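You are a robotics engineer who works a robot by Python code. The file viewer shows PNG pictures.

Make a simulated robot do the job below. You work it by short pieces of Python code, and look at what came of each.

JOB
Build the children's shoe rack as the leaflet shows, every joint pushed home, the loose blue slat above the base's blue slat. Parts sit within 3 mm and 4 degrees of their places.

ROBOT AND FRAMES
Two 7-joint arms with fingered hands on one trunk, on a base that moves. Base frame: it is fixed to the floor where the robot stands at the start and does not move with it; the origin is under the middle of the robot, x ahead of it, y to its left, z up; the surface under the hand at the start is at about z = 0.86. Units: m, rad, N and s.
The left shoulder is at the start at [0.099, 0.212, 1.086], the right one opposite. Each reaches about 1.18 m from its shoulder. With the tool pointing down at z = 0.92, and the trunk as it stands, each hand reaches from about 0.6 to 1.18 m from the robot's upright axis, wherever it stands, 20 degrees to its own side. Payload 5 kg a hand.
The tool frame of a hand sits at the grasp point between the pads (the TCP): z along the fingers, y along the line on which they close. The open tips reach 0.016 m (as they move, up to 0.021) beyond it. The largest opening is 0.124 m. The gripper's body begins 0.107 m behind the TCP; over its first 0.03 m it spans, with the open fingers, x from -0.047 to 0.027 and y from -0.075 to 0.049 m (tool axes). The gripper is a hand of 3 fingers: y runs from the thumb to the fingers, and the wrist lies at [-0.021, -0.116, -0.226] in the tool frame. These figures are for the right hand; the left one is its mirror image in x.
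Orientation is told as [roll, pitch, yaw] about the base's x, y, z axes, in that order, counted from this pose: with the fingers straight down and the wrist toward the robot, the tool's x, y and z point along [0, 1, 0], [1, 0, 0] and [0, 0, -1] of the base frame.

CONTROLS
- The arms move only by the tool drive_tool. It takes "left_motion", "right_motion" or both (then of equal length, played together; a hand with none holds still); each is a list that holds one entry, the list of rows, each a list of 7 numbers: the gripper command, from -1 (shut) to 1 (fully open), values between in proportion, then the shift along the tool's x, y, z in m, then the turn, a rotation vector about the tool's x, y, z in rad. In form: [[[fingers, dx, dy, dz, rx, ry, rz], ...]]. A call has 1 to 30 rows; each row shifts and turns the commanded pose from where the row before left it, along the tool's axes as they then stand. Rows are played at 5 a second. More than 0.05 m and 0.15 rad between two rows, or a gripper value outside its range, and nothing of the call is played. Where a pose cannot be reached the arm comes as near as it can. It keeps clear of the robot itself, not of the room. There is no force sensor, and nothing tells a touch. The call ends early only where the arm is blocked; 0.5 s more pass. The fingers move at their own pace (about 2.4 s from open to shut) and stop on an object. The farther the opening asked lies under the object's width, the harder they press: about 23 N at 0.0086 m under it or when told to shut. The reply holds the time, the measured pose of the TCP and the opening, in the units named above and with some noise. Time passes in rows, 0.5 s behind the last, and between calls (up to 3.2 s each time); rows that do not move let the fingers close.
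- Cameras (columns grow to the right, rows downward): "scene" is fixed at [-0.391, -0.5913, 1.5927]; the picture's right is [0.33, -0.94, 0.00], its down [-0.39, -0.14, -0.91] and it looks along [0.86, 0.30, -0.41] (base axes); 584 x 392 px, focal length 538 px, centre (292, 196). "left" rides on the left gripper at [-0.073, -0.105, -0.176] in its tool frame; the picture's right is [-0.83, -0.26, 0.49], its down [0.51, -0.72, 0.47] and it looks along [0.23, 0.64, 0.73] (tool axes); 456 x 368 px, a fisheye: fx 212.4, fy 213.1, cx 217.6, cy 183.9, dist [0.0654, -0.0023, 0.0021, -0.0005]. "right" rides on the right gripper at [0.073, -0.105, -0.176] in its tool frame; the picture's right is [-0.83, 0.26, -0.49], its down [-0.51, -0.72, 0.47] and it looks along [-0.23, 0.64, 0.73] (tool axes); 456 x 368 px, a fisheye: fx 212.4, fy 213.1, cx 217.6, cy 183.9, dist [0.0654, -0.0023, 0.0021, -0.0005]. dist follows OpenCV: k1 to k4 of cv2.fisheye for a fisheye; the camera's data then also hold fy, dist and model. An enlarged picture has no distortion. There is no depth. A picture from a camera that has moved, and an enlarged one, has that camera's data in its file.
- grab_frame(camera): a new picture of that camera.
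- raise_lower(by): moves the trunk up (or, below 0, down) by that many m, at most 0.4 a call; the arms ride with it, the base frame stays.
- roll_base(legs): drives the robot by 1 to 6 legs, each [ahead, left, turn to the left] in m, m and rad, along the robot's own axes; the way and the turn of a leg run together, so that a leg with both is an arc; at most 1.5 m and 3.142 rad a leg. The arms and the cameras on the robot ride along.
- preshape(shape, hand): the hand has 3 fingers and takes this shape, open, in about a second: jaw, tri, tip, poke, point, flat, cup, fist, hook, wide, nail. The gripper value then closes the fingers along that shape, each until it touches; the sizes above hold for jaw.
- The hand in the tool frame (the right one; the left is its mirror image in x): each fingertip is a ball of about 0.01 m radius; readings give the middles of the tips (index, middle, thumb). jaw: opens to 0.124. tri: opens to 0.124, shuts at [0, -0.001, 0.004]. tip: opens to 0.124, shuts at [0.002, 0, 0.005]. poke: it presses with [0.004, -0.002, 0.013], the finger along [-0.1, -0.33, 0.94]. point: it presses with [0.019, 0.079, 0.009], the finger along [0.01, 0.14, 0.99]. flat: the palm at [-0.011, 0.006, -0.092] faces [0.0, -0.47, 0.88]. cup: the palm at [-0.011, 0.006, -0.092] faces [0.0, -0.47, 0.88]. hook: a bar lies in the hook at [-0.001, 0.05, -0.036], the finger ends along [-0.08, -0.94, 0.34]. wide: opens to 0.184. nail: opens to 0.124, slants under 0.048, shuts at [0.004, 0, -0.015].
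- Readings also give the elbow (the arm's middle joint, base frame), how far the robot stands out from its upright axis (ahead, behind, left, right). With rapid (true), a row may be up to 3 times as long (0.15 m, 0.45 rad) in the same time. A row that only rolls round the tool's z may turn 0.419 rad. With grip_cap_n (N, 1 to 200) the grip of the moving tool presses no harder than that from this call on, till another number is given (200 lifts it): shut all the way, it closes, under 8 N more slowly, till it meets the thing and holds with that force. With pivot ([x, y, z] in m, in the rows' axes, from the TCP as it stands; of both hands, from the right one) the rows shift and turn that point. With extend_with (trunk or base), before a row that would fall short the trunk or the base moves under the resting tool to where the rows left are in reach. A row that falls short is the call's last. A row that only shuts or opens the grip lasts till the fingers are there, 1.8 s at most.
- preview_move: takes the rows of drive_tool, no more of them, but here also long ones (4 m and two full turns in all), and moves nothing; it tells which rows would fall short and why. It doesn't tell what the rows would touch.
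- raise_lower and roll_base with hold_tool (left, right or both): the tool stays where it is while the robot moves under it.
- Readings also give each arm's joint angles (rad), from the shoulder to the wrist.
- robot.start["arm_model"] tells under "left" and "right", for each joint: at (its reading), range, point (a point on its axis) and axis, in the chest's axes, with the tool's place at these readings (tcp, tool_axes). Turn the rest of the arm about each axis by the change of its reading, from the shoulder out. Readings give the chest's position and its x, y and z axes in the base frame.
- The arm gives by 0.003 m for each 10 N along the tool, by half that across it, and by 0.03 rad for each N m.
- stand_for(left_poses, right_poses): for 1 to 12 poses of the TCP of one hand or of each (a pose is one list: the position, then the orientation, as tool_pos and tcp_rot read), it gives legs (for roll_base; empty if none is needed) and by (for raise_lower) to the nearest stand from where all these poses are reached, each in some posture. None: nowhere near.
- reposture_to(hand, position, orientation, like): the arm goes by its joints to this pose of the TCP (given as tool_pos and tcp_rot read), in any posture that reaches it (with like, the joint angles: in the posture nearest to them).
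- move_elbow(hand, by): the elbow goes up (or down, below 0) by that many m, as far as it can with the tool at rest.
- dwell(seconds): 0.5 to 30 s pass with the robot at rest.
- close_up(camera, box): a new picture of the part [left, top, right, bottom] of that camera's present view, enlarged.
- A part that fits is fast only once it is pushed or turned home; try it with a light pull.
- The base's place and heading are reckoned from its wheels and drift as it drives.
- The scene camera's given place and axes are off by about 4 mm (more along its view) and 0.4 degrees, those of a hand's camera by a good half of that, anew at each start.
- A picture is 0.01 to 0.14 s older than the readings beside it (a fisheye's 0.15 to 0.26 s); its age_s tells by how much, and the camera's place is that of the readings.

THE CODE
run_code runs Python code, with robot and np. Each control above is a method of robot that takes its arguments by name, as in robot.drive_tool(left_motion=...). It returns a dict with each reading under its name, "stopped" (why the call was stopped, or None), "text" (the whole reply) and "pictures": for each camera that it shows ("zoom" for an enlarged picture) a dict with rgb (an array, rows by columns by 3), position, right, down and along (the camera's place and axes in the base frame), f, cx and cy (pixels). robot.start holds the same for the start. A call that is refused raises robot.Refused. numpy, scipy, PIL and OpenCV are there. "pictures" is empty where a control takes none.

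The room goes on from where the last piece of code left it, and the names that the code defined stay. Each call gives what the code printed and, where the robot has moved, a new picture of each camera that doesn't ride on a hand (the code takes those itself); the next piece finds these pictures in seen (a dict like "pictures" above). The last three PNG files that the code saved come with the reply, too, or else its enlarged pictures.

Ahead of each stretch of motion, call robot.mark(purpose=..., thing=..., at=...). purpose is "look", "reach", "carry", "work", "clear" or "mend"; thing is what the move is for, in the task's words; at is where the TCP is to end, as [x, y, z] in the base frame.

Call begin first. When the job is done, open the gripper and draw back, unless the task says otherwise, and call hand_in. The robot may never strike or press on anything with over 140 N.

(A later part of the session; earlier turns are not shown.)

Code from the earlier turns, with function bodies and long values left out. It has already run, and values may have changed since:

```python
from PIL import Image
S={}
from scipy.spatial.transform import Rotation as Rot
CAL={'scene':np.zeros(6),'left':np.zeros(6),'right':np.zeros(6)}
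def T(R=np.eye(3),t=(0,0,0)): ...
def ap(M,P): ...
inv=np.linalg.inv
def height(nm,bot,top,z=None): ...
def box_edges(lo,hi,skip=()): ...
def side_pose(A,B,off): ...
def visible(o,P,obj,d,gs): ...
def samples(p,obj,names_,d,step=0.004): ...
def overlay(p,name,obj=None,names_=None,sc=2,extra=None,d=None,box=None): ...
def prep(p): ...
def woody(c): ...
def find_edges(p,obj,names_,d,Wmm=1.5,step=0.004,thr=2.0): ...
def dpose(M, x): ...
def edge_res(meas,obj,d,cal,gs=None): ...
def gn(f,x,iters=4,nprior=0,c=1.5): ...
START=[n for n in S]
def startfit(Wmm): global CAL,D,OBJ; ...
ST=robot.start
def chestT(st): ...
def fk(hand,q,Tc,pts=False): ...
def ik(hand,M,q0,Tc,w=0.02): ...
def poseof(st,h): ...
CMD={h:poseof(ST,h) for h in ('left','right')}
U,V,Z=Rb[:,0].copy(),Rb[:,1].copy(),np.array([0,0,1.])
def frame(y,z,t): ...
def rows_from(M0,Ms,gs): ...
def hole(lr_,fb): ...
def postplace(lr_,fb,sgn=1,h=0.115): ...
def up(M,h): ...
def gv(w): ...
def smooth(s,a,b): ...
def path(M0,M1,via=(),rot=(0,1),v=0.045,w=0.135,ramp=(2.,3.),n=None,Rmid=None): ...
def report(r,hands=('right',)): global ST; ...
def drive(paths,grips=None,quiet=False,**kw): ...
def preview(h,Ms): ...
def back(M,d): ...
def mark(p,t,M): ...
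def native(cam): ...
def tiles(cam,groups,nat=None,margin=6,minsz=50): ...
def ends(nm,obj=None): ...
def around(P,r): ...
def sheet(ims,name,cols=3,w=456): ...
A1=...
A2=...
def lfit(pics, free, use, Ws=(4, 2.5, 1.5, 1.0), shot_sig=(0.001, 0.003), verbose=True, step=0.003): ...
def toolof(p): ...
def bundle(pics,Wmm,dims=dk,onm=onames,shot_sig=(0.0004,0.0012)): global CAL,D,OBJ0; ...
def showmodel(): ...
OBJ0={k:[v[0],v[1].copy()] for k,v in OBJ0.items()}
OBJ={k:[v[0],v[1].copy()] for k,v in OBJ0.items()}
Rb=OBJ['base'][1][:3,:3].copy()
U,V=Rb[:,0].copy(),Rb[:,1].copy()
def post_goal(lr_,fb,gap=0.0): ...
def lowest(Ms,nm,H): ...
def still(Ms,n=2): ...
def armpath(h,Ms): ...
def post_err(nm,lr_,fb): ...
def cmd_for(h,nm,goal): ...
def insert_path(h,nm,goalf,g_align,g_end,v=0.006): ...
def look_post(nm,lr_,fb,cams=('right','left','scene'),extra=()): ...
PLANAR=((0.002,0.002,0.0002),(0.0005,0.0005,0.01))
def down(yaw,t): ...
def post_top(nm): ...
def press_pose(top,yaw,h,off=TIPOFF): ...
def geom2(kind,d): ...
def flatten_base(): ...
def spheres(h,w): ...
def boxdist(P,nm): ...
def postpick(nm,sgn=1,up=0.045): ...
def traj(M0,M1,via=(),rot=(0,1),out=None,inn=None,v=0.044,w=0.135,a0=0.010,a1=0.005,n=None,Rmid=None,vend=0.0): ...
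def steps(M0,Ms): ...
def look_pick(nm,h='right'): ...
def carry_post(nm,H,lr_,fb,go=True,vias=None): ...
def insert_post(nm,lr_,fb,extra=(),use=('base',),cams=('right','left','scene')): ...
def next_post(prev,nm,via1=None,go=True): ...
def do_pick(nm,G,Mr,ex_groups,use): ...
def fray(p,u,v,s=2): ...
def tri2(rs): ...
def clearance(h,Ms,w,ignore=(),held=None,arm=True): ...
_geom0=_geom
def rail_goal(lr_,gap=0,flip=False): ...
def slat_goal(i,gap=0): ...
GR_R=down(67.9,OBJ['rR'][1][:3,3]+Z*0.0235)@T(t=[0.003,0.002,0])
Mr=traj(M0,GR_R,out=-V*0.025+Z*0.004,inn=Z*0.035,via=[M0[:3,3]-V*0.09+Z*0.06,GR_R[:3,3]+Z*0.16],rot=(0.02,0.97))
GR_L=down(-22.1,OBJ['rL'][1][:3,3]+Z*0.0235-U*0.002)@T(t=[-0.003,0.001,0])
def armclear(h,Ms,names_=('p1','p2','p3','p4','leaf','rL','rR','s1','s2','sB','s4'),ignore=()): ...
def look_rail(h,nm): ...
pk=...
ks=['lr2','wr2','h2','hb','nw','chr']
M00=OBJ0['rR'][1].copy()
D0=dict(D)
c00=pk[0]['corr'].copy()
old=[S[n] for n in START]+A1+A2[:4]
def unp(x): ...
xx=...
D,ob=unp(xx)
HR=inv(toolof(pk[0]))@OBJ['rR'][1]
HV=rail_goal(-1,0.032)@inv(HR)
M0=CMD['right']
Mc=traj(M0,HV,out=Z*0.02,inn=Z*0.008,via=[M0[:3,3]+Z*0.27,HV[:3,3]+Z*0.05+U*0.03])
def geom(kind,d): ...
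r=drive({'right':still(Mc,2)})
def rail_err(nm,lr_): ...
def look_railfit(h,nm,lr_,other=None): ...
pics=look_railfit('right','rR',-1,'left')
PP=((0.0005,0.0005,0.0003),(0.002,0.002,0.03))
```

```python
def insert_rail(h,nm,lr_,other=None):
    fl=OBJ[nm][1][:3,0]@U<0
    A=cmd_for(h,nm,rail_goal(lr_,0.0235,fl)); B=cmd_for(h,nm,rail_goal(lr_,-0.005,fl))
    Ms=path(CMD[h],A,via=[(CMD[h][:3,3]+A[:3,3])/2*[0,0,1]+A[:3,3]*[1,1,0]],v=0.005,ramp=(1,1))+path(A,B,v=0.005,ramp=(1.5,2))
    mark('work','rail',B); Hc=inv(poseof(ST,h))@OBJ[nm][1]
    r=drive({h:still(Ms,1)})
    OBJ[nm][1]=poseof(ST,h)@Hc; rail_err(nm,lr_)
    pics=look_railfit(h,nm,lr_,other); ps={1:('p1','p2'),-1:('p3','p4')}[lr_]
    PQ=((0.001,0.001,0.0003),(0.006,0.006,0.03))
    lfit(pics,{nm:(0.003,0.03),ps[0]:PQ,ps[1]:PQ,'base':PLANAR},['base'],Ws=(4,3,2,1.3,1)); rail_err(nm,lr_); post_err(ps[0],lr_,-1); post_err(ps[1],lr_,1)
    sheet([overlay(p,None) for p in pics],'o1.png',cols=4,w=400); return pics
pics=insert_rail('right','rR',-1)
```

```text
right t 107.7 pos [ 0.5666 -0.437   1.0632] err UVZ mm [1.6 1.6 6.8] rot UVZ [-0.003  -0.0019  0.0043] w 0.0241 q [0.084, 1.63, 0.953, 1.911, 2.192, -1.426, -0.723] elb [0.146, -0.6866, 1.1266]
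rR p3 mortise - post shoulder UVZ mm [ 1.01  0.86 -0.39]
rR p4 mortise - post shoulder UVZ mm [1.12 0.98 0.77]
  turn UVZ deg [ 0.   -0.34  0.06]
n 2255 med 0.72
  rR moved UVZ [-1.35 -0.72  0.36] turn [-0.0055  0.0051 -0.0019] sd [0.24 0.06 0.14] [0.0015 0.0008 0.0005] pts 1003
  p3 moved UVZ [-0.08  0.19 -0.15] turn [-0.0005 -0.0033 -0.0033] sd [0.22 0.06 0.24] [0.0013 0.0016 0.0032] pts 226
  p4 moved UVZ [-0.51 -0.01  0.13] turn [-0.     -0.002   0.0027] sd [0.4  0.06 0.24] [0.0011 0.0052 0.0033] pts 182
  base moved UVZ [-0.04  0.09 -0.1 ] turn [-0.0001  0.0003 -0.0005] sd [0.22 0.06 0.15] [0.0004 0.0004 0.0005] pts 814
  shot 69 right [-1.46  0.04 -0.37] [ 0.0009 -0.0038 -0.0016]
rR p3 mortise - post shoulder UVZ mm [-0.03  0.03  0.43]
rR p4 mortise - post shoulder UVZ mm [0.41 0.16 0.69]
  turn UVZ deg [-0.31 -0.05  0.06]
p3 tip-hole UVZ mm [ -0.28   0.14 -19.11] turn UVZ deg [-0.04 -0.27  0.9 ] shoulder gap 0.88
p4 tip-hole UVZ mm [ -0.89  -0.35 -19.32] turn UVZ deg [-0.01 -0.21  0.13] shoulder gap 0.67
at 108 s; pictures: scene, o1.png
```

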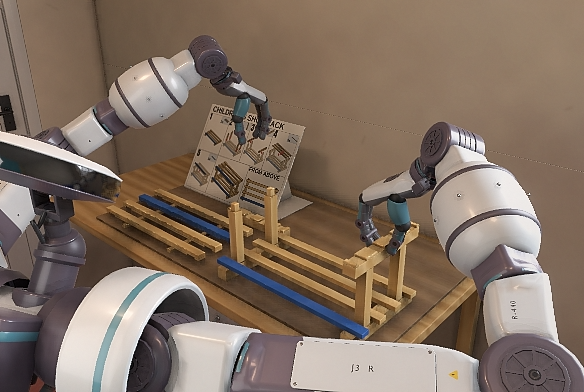

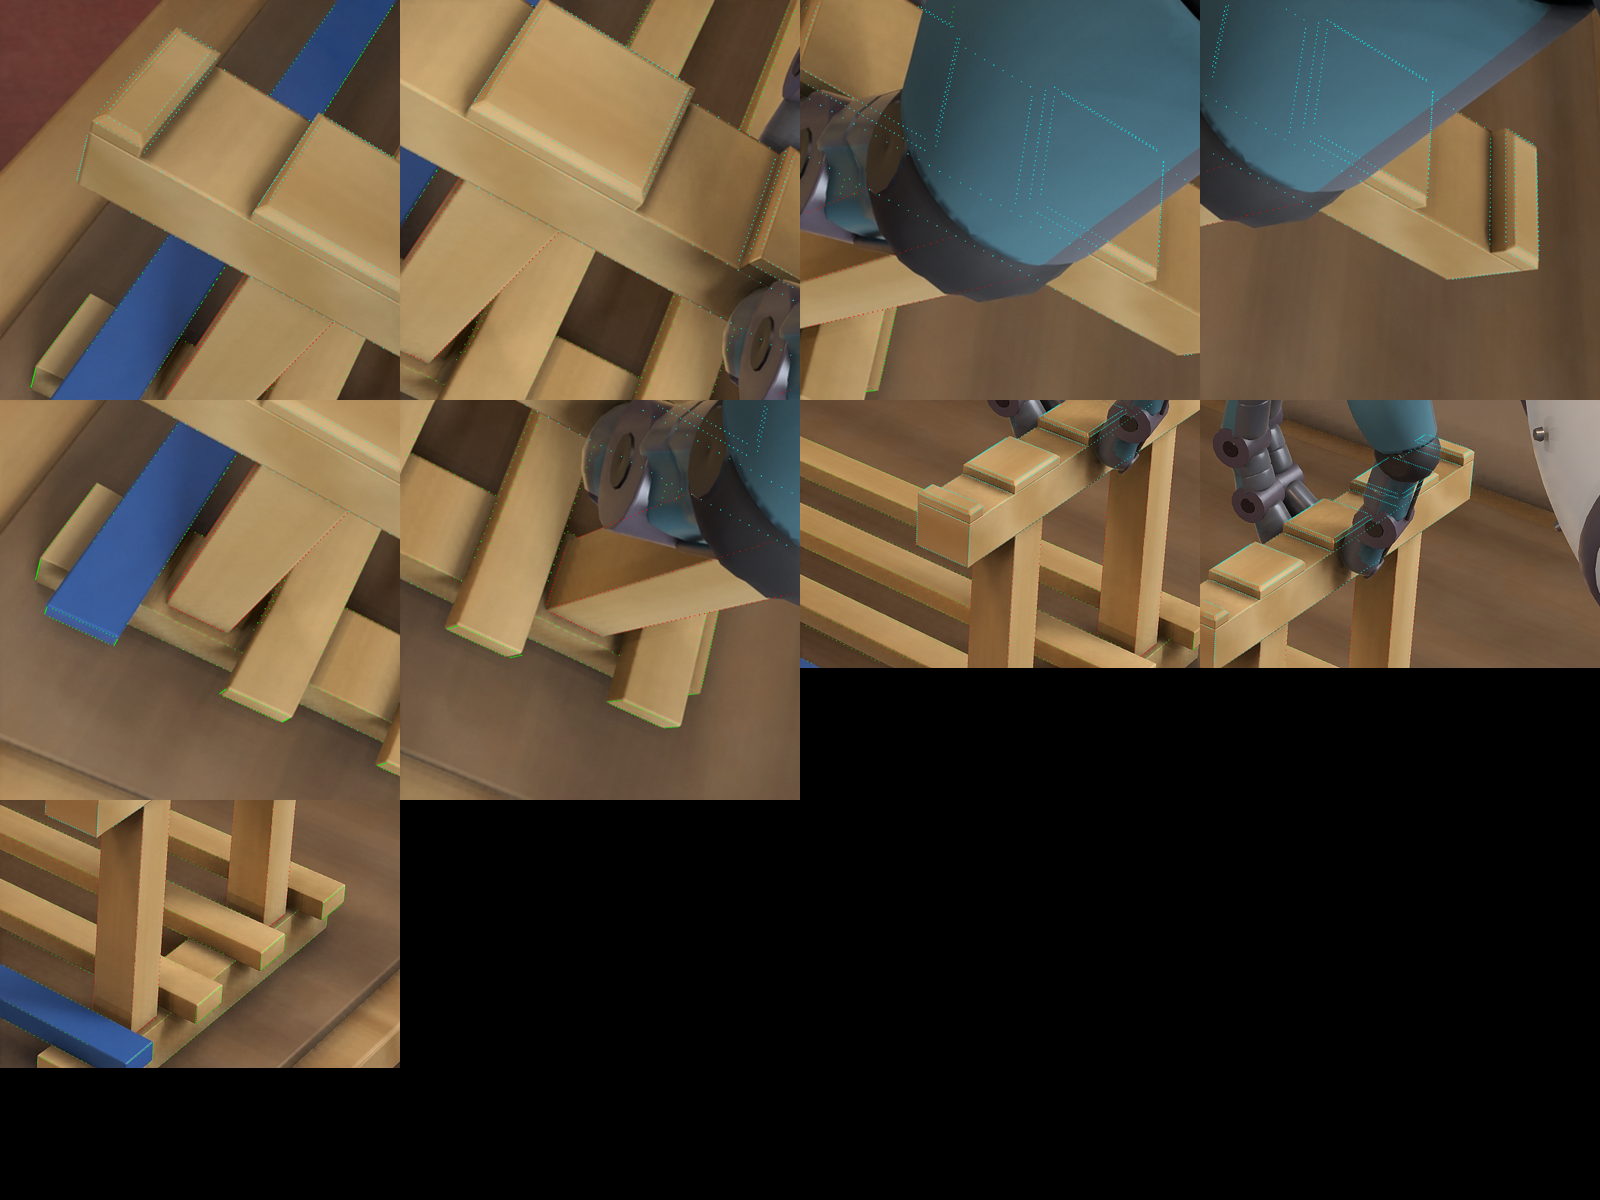

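```python
M0=CMD['right']; RW=down(60,U*0.73+V*(-0.335)+Z*1.15)
Mr=traj(M0,RW,out=Z*0.035,via=[M0[:3,3]+Z*0.09],rot=(0.2,1)); clearance('right',Mr,0.052); preview('right',Mr)
mark('clear','rail',RW)
r=drive({'right':[M0]},{'right':gv(0.052)},quiet=True)
r=drive({'right':Mr})
PREL=up(GR_L,0.045)
Ml=traj(CMD['left'],PREL,inn=Z*0.03)
mark('reach','rail',GR_L)
r=drive({'left':still(Ml,2)},{'left':gv(0.044)}); print(r['left_fingertips'])
B1=tiles('left',look_rail('left','rL')+[around(ap(OBJ['s4'][1],[0,-0.18,0]),0.045),around(ap(OBJ['s2'][1],[0,-0.18,0]),0.05),around(hole(1,1)+Z*0.02,0.05),around(ap(OBJ['s2'][1],[0,0.18,0]),0.06)])
lfit(B1,{},['base','rL','s4','sB','s2','s1','p2'],Ws=(4,3,2,1.3,1),shot_sig=(0.003,0.006))
tp=ap(poseof(ST,'left'),ST['left_fingertips'])
sheet([overlay(p,None) for p in B1],'o1.png',cols=4,w=400)
g=tiles('scene',[around(PREL[:3,3],0.1)])+tiles('right',[around(PREL[:3,3],0.1)])
sheet([overlay(p,None,extra=tp) for p in g],'o2.png',cols=2,w=800)
```

```text
right clear {'p3': (0.0375, 0, 0), 'p4': (0.0359, 0, 1), 'rR': (0.0063, 0, 2)} ik 0.0
right 12 ['every row is in reach', 'right fingertips at the last pose, as now bent (base frame): [[0.553, -0.564, 1.147], [0.575, -0.576, 1.146], [0.539, -0.606, 1.148]]']
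right t 112.1 pos [ 0.5521 -0.5851  1.1506] err UVZ mm [1.7 0.6 0.6] rot UVZ [ 0.0011  0.0009 -0.0012] w 0.0523 q [0.227, 1.635, 0.981, 1.576, 2.176, -1.723, -0.777] elb [0.1401, -0.6878, 1.1361]
left t 115.0 pos [ 0.8973 -0.019   0.9366] err UVZ mm [-0.8 -1.1 -1.5] rot UVZ [ 0.002  -0.002   0.0027] w 0.0423 q [2.082, 0.445, -1.229, 1.499, 1.059, -1.323, 0.628] elb [0.5419, 0.3886, 1.0451]
[[-0.0083, 0.0319, 0.0054], [0.0163, 0.0317, 0.0048], [0.0002, -0.0336, 0.0035]]
n 590 med 0.78
  shot 71 left [-2.1  -1.55 -2.66] [ 0.0035 -0.0035  0.0024]
at 115 s; pictures: scene, o1.png, o2.png
```

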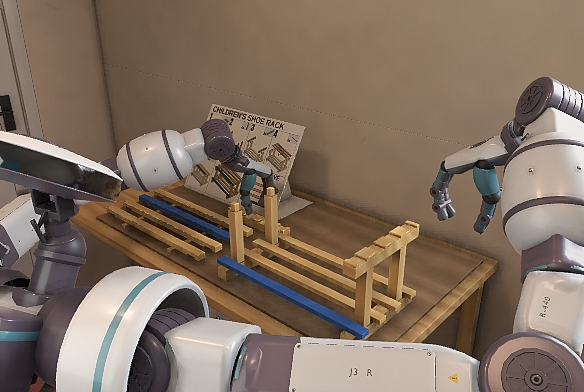

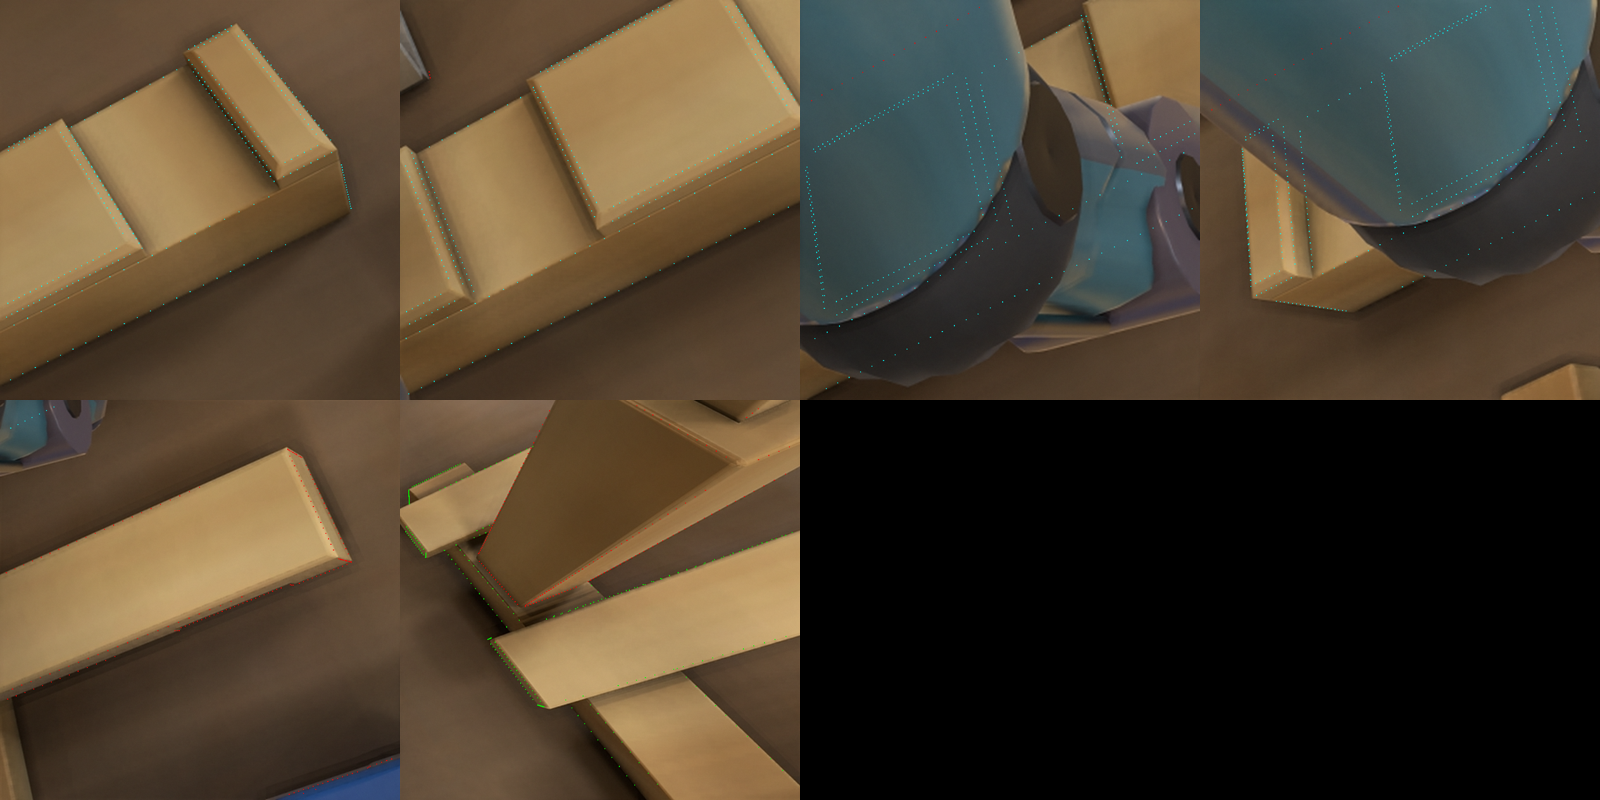

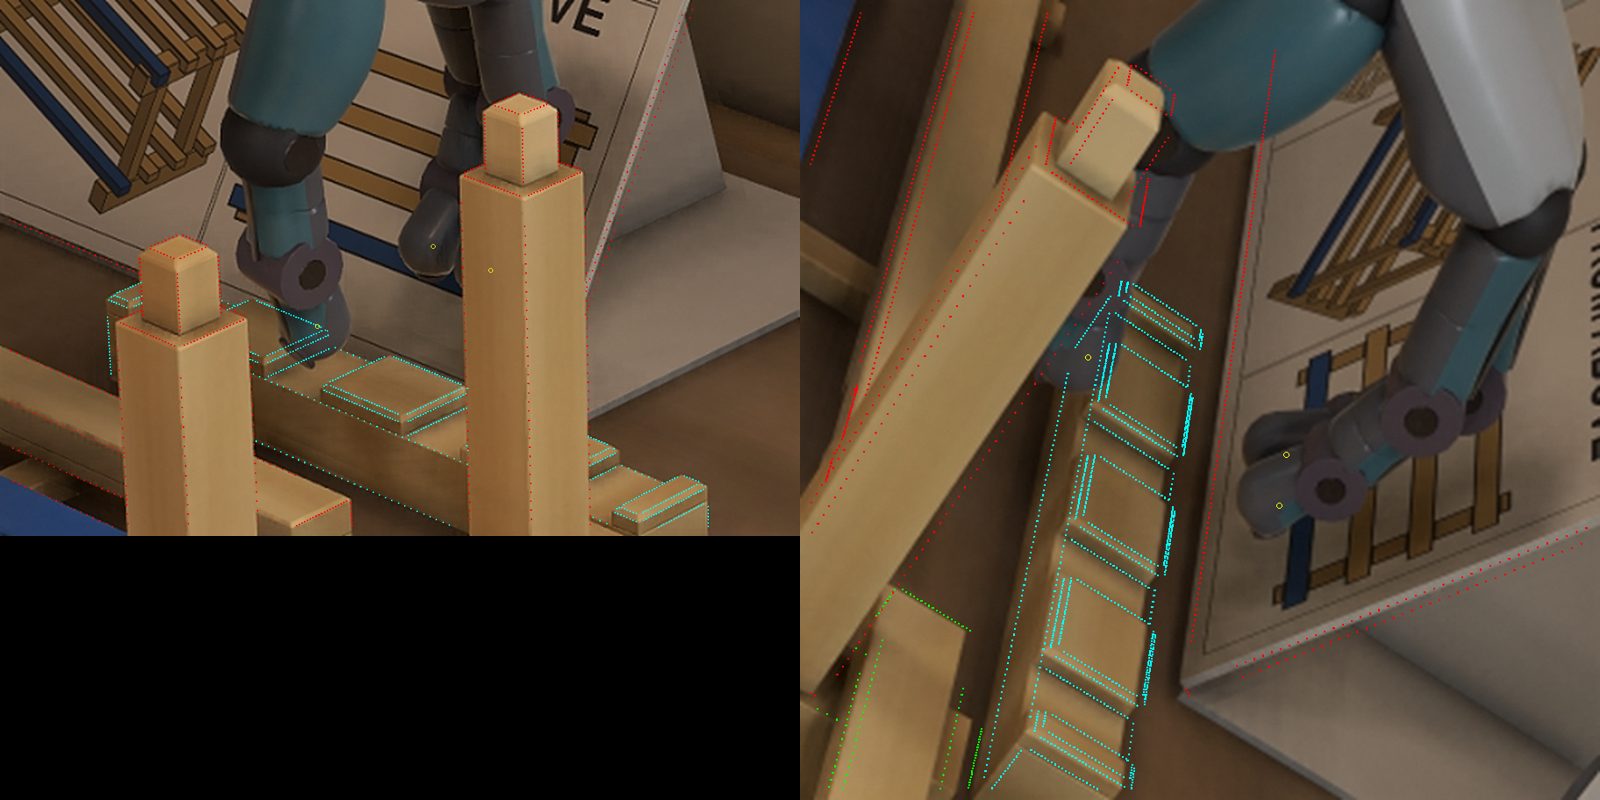

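```python
GR_L=up(GR_L,0.0015)
r=drive({'left':traj(CMD['left'],GR_L,v=0.02)})
r=drive({'left':[GR_L]},{'left':-1}); print(r['left_fingertips'])
pk=tiles('left',look_rail('left','rL')+[around(ap(OBJ['s4'][1],[0,-0.18,0]),0.045),around(hole(1,1)+Z*0.02,0.05)])
pk+=tiles('scene',[ends('rL')])
lfit(pk,{'rL':(0.003,0.03)},['base','s4','p2'],Ws=(4,3,2,1.3,1),shot_sig=(0.002,0.005))
HL=inv(poseof(ST,'left'))@OBJ['rL'][1]; print(HL, inv(toolof(pk[0]))@OBJ['rL'][1])
sheet([overlay(p,None) for p in pk],'o1.png',cols=4,w=400)
HVL=rail_goal(1,0.033)@inv(HL); M0=CMD['left']
Mlc=traj(M0,HVL,out=Z*0.06,inn=Z*0.008,via=[M0[:3,3]+Z*0.27,HVL[:3,3]+Z*0.05+U*0.02+V*0.02],rot=(0.2,0.97))
steps(M0,Mlc); clearance('left',Mlc,0.03,held=('rL',HL)); armclear('left',Mlc); preview('left',Mlc)
```

```text
left t 116.5 pos [ 0.8962 -0.019   0.8951] err UVZ mm [-1.8 -1.5  0.5] rot UVZ [ 0.002  -0.005   0.0057] w 0.0418 q [2.026, 0.45, -1.239, 1.511, 1.011, -1.285, 0.641] elb [0.5387, 0.3925, 1.021]
left t 118.0 pos [ 0.8976 -0.0194  0.896 ] err UVZ mm [-0.4 -1.3  1.4] rot UVZ [ 0.001  -0.002   0.0047] w 0.0236 q [2.026, 0.45, -1.239, 1.51, 1.012, -1.285, 0.639] elb [0.5409, 0.3875, 1.0173]
[[-0.0085, 0.0199, 0.0052], [0.0151, 0.0216, 0.0043], [0.0, -0.0232, 0.0026]]
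n 1212 med 0.7
  rL moved UVZ [-4.02  0.55  0.22] turn [ 0.0014  0.0171 -0.021 ] sd [0.09 0.07 0.06] [0.0011 0.0024 0.0008] pts 756
  shot 74 left [-1.05 -2.28 -2.67] [ 0.0024 -0.0057  0.0053]
[[ 0.9996  0.0271 -0.0007  0.0049]
 [ 0.0271 -0.9995  0.019  -0.0027]
 [-0.0002 -0.0191 -0.9998  0.0262]
 [ 0.      0.      0.      1.    ]] [[ 0.9995  0.0324  0.0035  0.006 ]
 [ 0.0323 -0.9992  0.0234 -0.003 ]
 [ 0.0043 -0.0233 -0.9997  0.0243]
 [ 0.      0.      0.      1.    ]]
21 [0.006 0.013 0.021 0.029 0.037 0.042 0.037 0.029 0.022 0.018 0.016 0.015 0.014 0.014 0.014 0.014 0.015 0.016 0.013 0.007 0.003]
left clear {'base': (0.0145, 0, 'held'), 'p2': (0.0141, 7, 'held'), 's4': (0.0156, 0, 5), 'leaf': (0.0106, 0, 6), 'p1': (0.0164, 20, 'held')} ik 0.0
left arm clear {}
left 21 ['every row is in reach', 'left fingertips at the last pose, as now bent (base frame): [[0.691, -0.106, 1.093], [0.713, -0.115, 1.094], [0.715, -0.068, 1.094]]']
at 118 s; pictures: scene, o1.png
```

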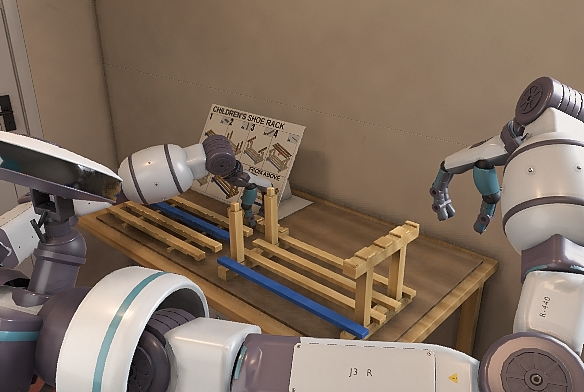

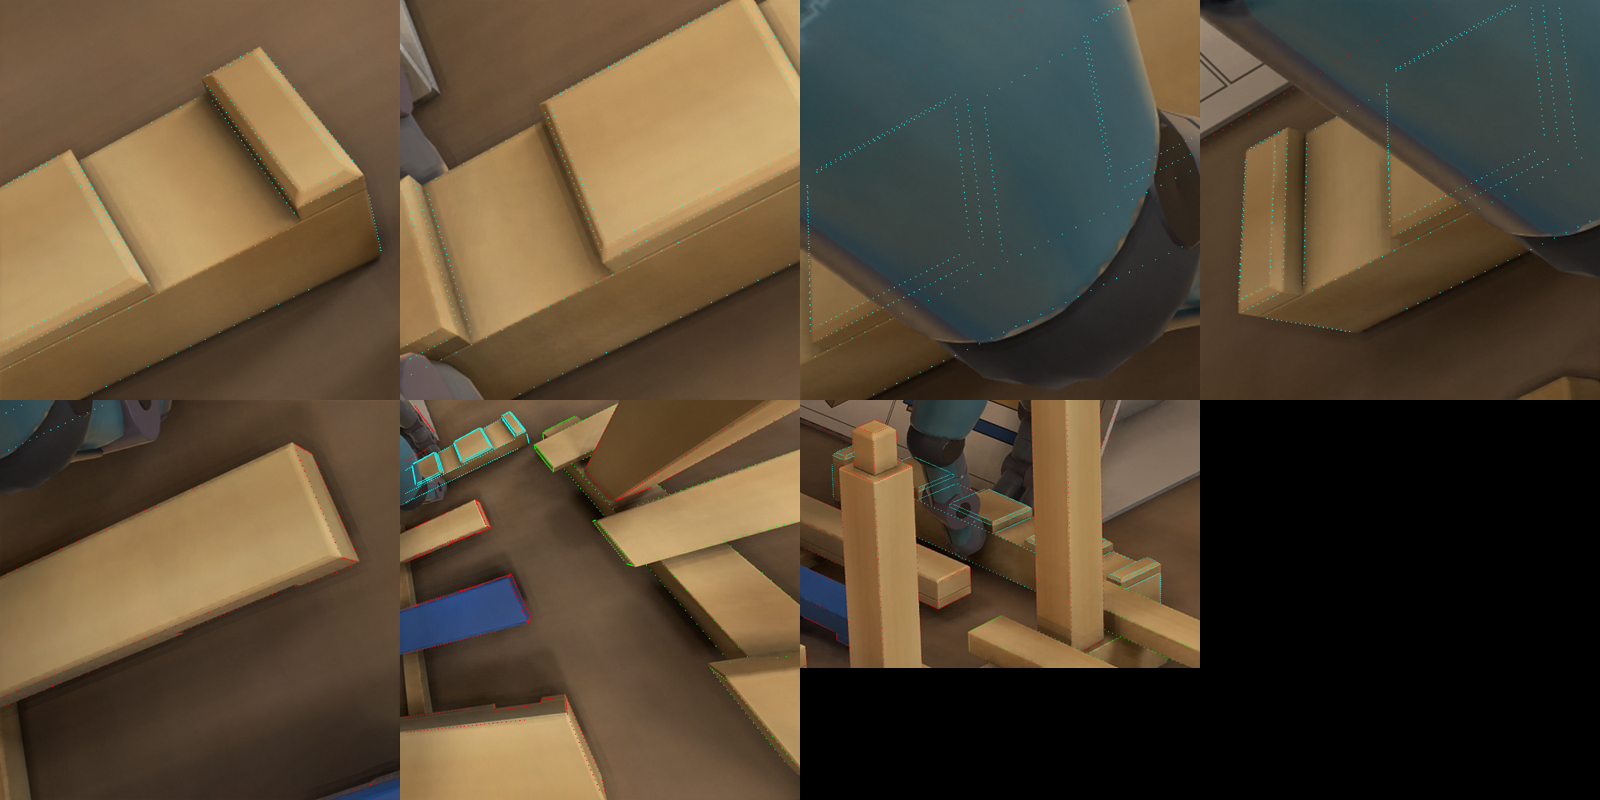

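```python
Mlc=traj(M0,HVL,out=Z*0.11,inn=Z*0.008,via=[M0[:3,3]+Z*0.27,HVL[:3,3]+Z*0.05+U*0.02+V*0.02],rot=(0.18,0.97))
steps(M0,Mlc); clearance('left',Mlc[:-3],0.03,held=('rL',HL),arm=False)
mark('carry','rail',up(HVL,-0.033))
r=drive({'left':still(Mlc,2)})
OBJ['rL'][1]=poseof(ST,'left')@HL
pics=look_railfit('left','rL',1,'right')
lfit(pics,{'rL':(0.003,0.03),'p1':PP,'p2':PP,'base':PLANAR},['base'],Ws=(5,3,2,1.3,1),shot_sig=(0.002,0.005)); rail_err('rL',1); post_err('p1',1,-1); post_err('p2',1,1)
sheet([overlay(p,None) for p in pics],'o1.png',cols=4,w=400)
```

```text
22 [0.006 0.013 0.021 0.028 0.036 0.041 0.037 0.03  0.023 0.018 0.016 0.015 0.014 0.014 0.014 0.014 0.014 0.016 0.016 0.012 0.007 0.003]
left clear {'base': (0.0145, 0, 'held'), 'p2': (0.0267, 7, 'held'), 's4': (0.0159, 0, 5), 'leaf': (0.0108, 0, 6), 'p1': (0.0325, 18, 'held')} ik None
left t 123.1 pos [ 0.7079 -0.0887  1.0992] err UVZ mm [-0.2  1.   0.9] rot UVZ [-0.      0.0043  0.0002] w 0.0219 q [2.126, 0.288, -0.918, 1.445, 1.885, -1.695, -0.67] elb [0.5651, 0.3201, 1.0718]
n 2925 med 0.87
  rL moved UVZ [-3.61 -1.14  1.46] turn [ 0.0094 -0.0149  0.0082] sd [0.21 0.12 0.1 ] [0.0017 0.0008 0.0008] pts 1142
  p1 moved UVZ [-0.03  0.22 -0.01] turn [ 0.0007 -0.0002 -0.007 ] sd [0.2  0.11 0.12] [0.0008 0.0008 0.0028] pts 485
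  p2 moved UVZ [-0.    0.38 -0.09] turn [ 0.001  -0.0002 -0.0003] sd [0.19 0.09 0.11] [0.0008 0.001  0.0032] pts 417
  base moved UVZ [0.12 0.06 0.08] turn [0.0001 0.0005 0.0022] sd [0.2  0.12 0.12] [0.0004 0.0004 0.0007] pts 845
  shot 76 left [-4.85  0.46 -1.18] [-0.0028 -0.      0.0034]
  shot 78 right [ 0.96 -0.16  3.49] [-0.0035  0.0007 -0.0021]
rL p1 mortise - post shoulder UVZ mm [-4.02 -0.83 34.4 ]
rL p2 mortise - post shoulder UVZ mm [-3.78  0.07 35.88]
  turn UVZ deg [ 0.54 -0.61  0.42]
p1 tip-hole UVZ mm [ -0.15   0.3  -19.39] turn UVZ deg [ 0.02 -0.06 -0.46] shoulder gap 0.6
p2 tip-hole UVZ mm [ -0.62   0.18 -19.58] turn UVZ deg [-0.01  0.02  0.73] shoulder gap 0.4
at 123 s; pictures: scene, o1.png
```

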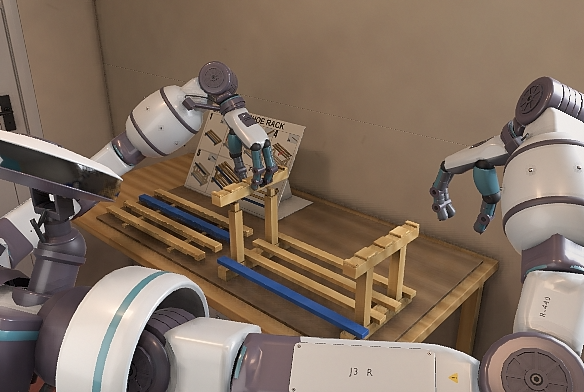

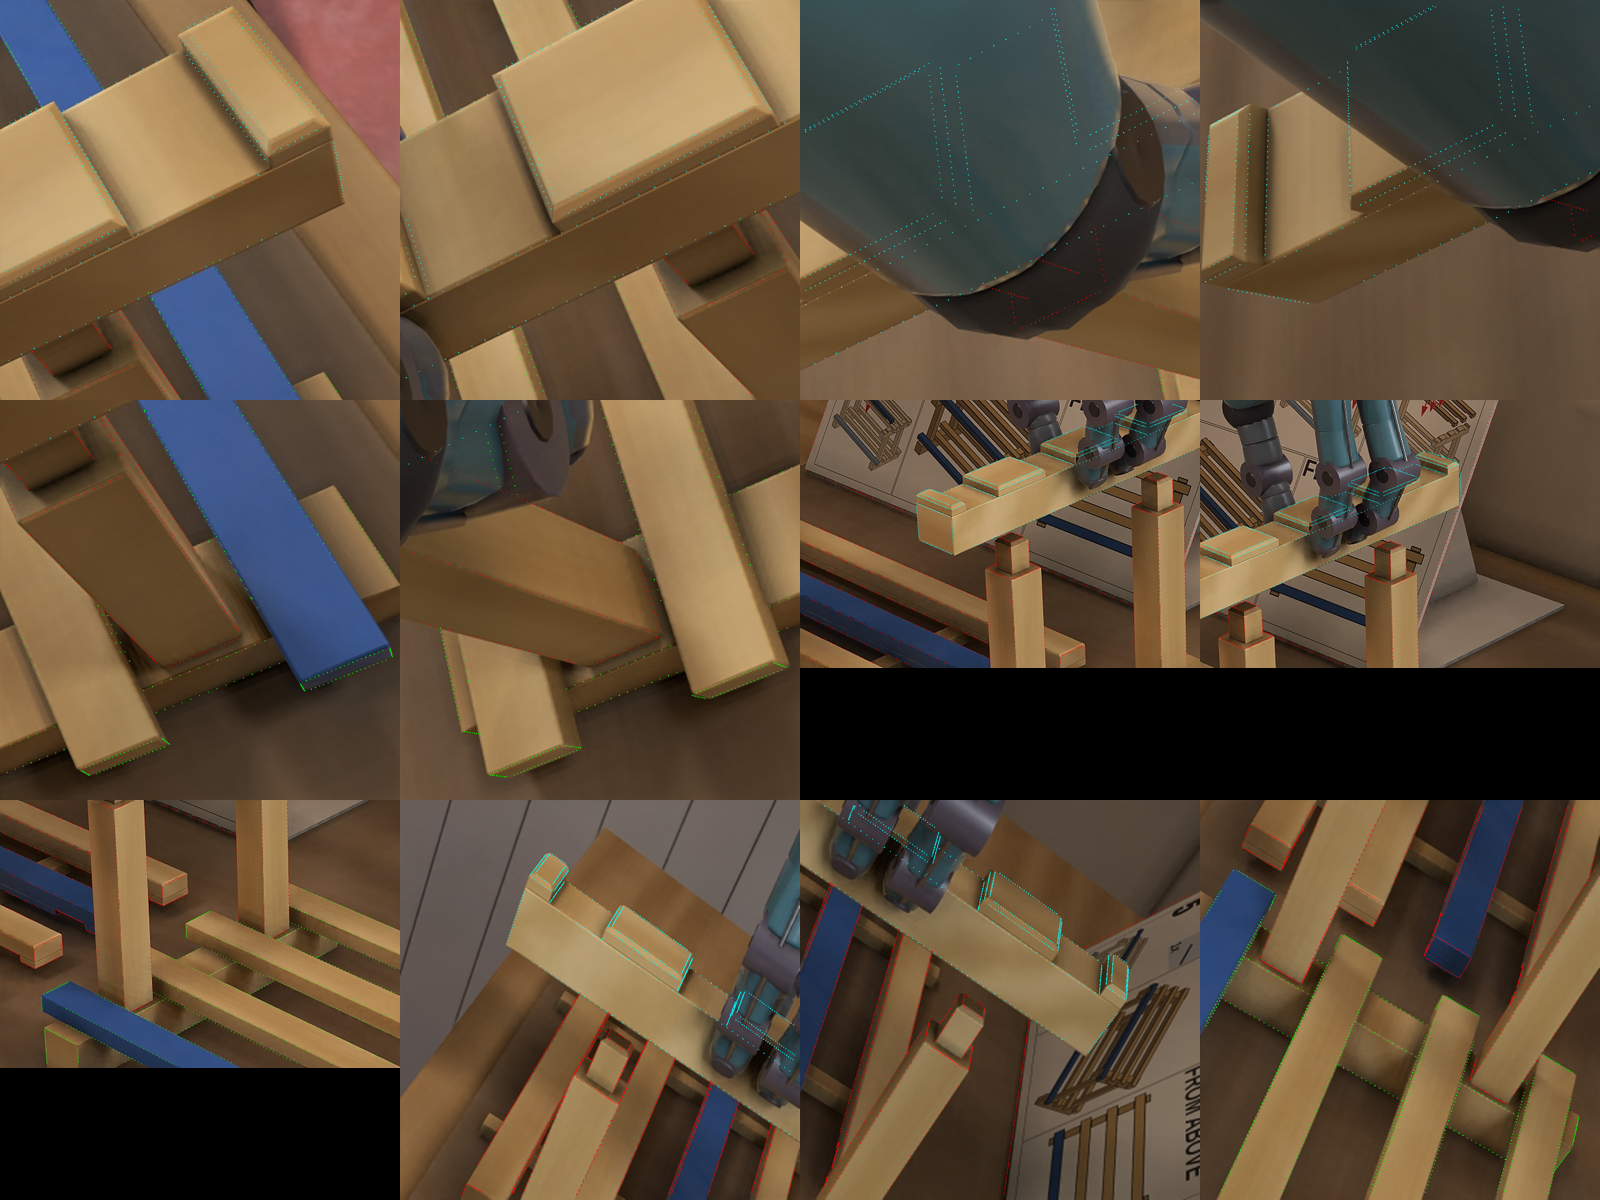

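```python
_lfit=lfit
def lfit(pics,free,use,Ws=(4,2.5,1.5,1.0),shot_sig=(0.0025,0.005),**kw): return _lfit(pics,free,use,Ws,shot_sig,**kw)
LCAL=[B1,pk,pics]
pics=insert_rail('left','rL',1,'right')
```

```text
left t 125.8 pos [ 0.7095 -0.0914  1.0635] err UVZ mm [-1.8 -1.5  5.5] rot UVZ [ 0.0023 -0.0034 -0.0005] w 0.022 q [2.087, 0.298, -0.941, 1.459, 1.873, -1.667, -0.702] elb [0.5653, 0.326, 1.0488]
rL p1 mortise - post shoulder UVZ mm [-1.59 -2.42 -1.13]
rL p2 mortise - post shoulder UVZ mm [-1.34 -2.5  -0.  ]
  turn UVZ deg [ 0.13 -0.44 -0.04]
n 2696 med 0.78
  rL moved UVZ [1.37 2.06 1.14] turn [-0.0003  0.0067  0.0061] sd [0.23 0.13 0.12] [0.0017 0.0008 0.0007] pts 1187
  p1 moved UVZ [-0.12 -0.28  0.1 ] turn [ 0.0006 -0.0024  0.0063] sd [0.23 0.12 0.18] [0.0014 0.0013 0.003 ] pts 299
  p2 moved UVZ [-0.33 -0.21  0.13] turn [ 0.0028 -0.0043 -0.001 ] sd [0.23 0.1  0.16] [0.0012 0.0015 0.0031] pts 309
  base moved UVZ [-0.24 -0.04  0.05] turn [-0.0002  0.0002 -0.0009] sd [0.22 0.13 0.14] [0.0004 0.0004 0.0007] pts 865
  shot 79 left [-4.16 -0.8  -1.42] [-0.0001 -0.0028  0.0007]
  shot 81 right [-0.16  0.9   2.74] [-0.0032 -0.0009 -0.0017]
rL p1 mortise - post shoulder UVZ mm [ 0.07 -0.42  0.31]
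rL p2 mortise - post shoulder UVZ mm [0.66 0.34 0.59]
  turn UVZ deg [ 0.12 -0.06  0.36]
p1 tip-hole UVZ mm [ -0.01   0.06 -19.31] turn UVZ deg [ 0.07 -0.2  -0.05] shoulder gap 0.68
p2 tip-hole UVZ mm [ -0.49   0.31 -19.46] turn UVZ deg [ 0.16 -0.24  0.72] shoulder gap 0.53
at 126 s; pictures: scene, o1.png
```

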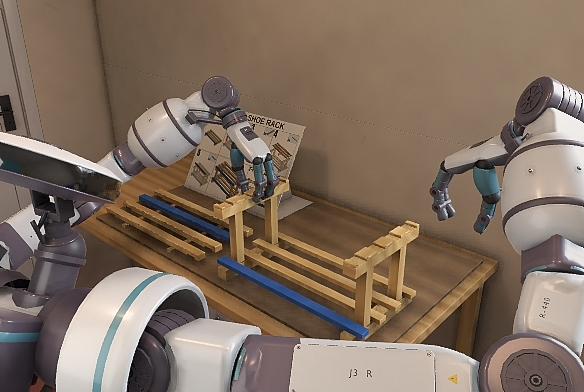

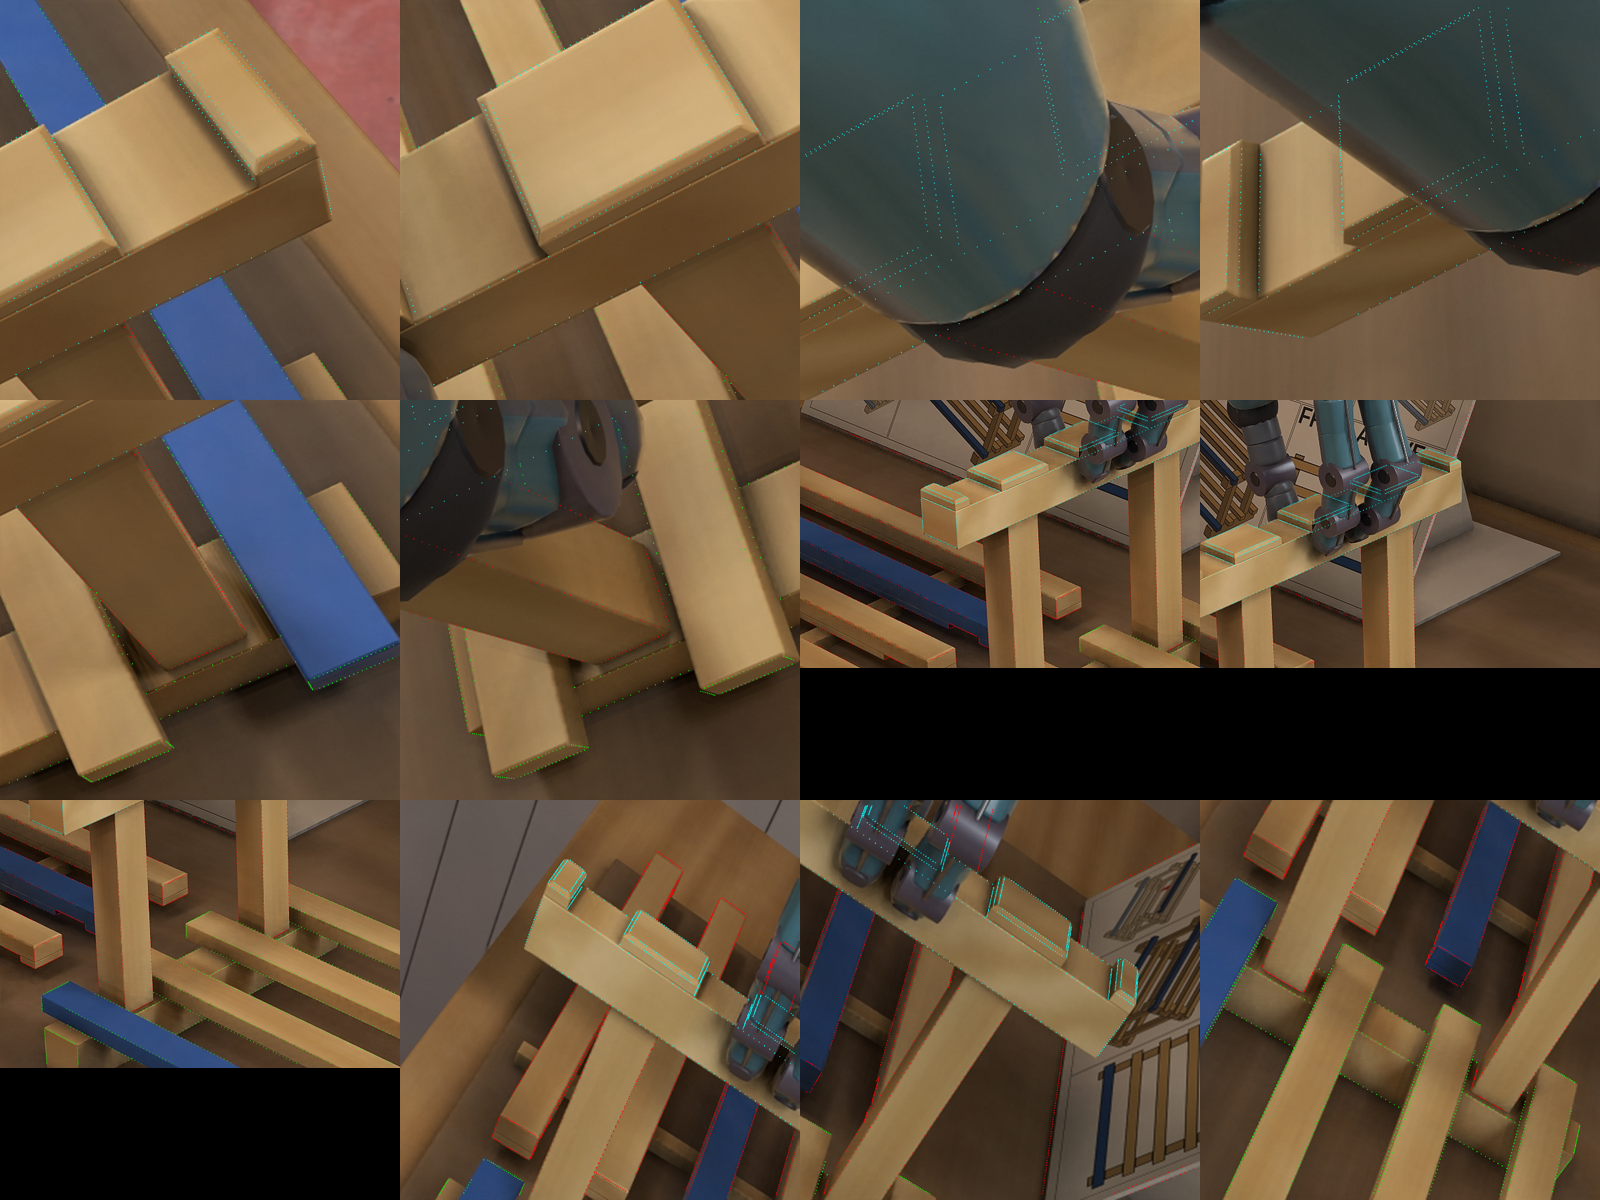

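```python
g=tiles('scene',[around(ap(OBJ['s1'][1],[0,-0.195,0]),0.03),around(ap(OBJ['s2'][1],[0,-0.195,0]),0.03)],minsz=30)+tiles('right',[around(ap(OBJ['s2'][1],[0,-0.195,0]),0.03)],minsz=25)
ims=[Image.fromarray(p['rgb']).resize((p['rgb'].shape[1]*2,p['rgb'].shape[0]*2),Image.LANCZOS) for p in g+[A2[3],A1[7],A2[0]]]
sheet(ims[:2],'o1.png',cols=2,w=800); sheet(ims[2:],'o2.png',cols=2,w=800)
```

```text
at 126 s; pictures: o1.png, o2.png
```

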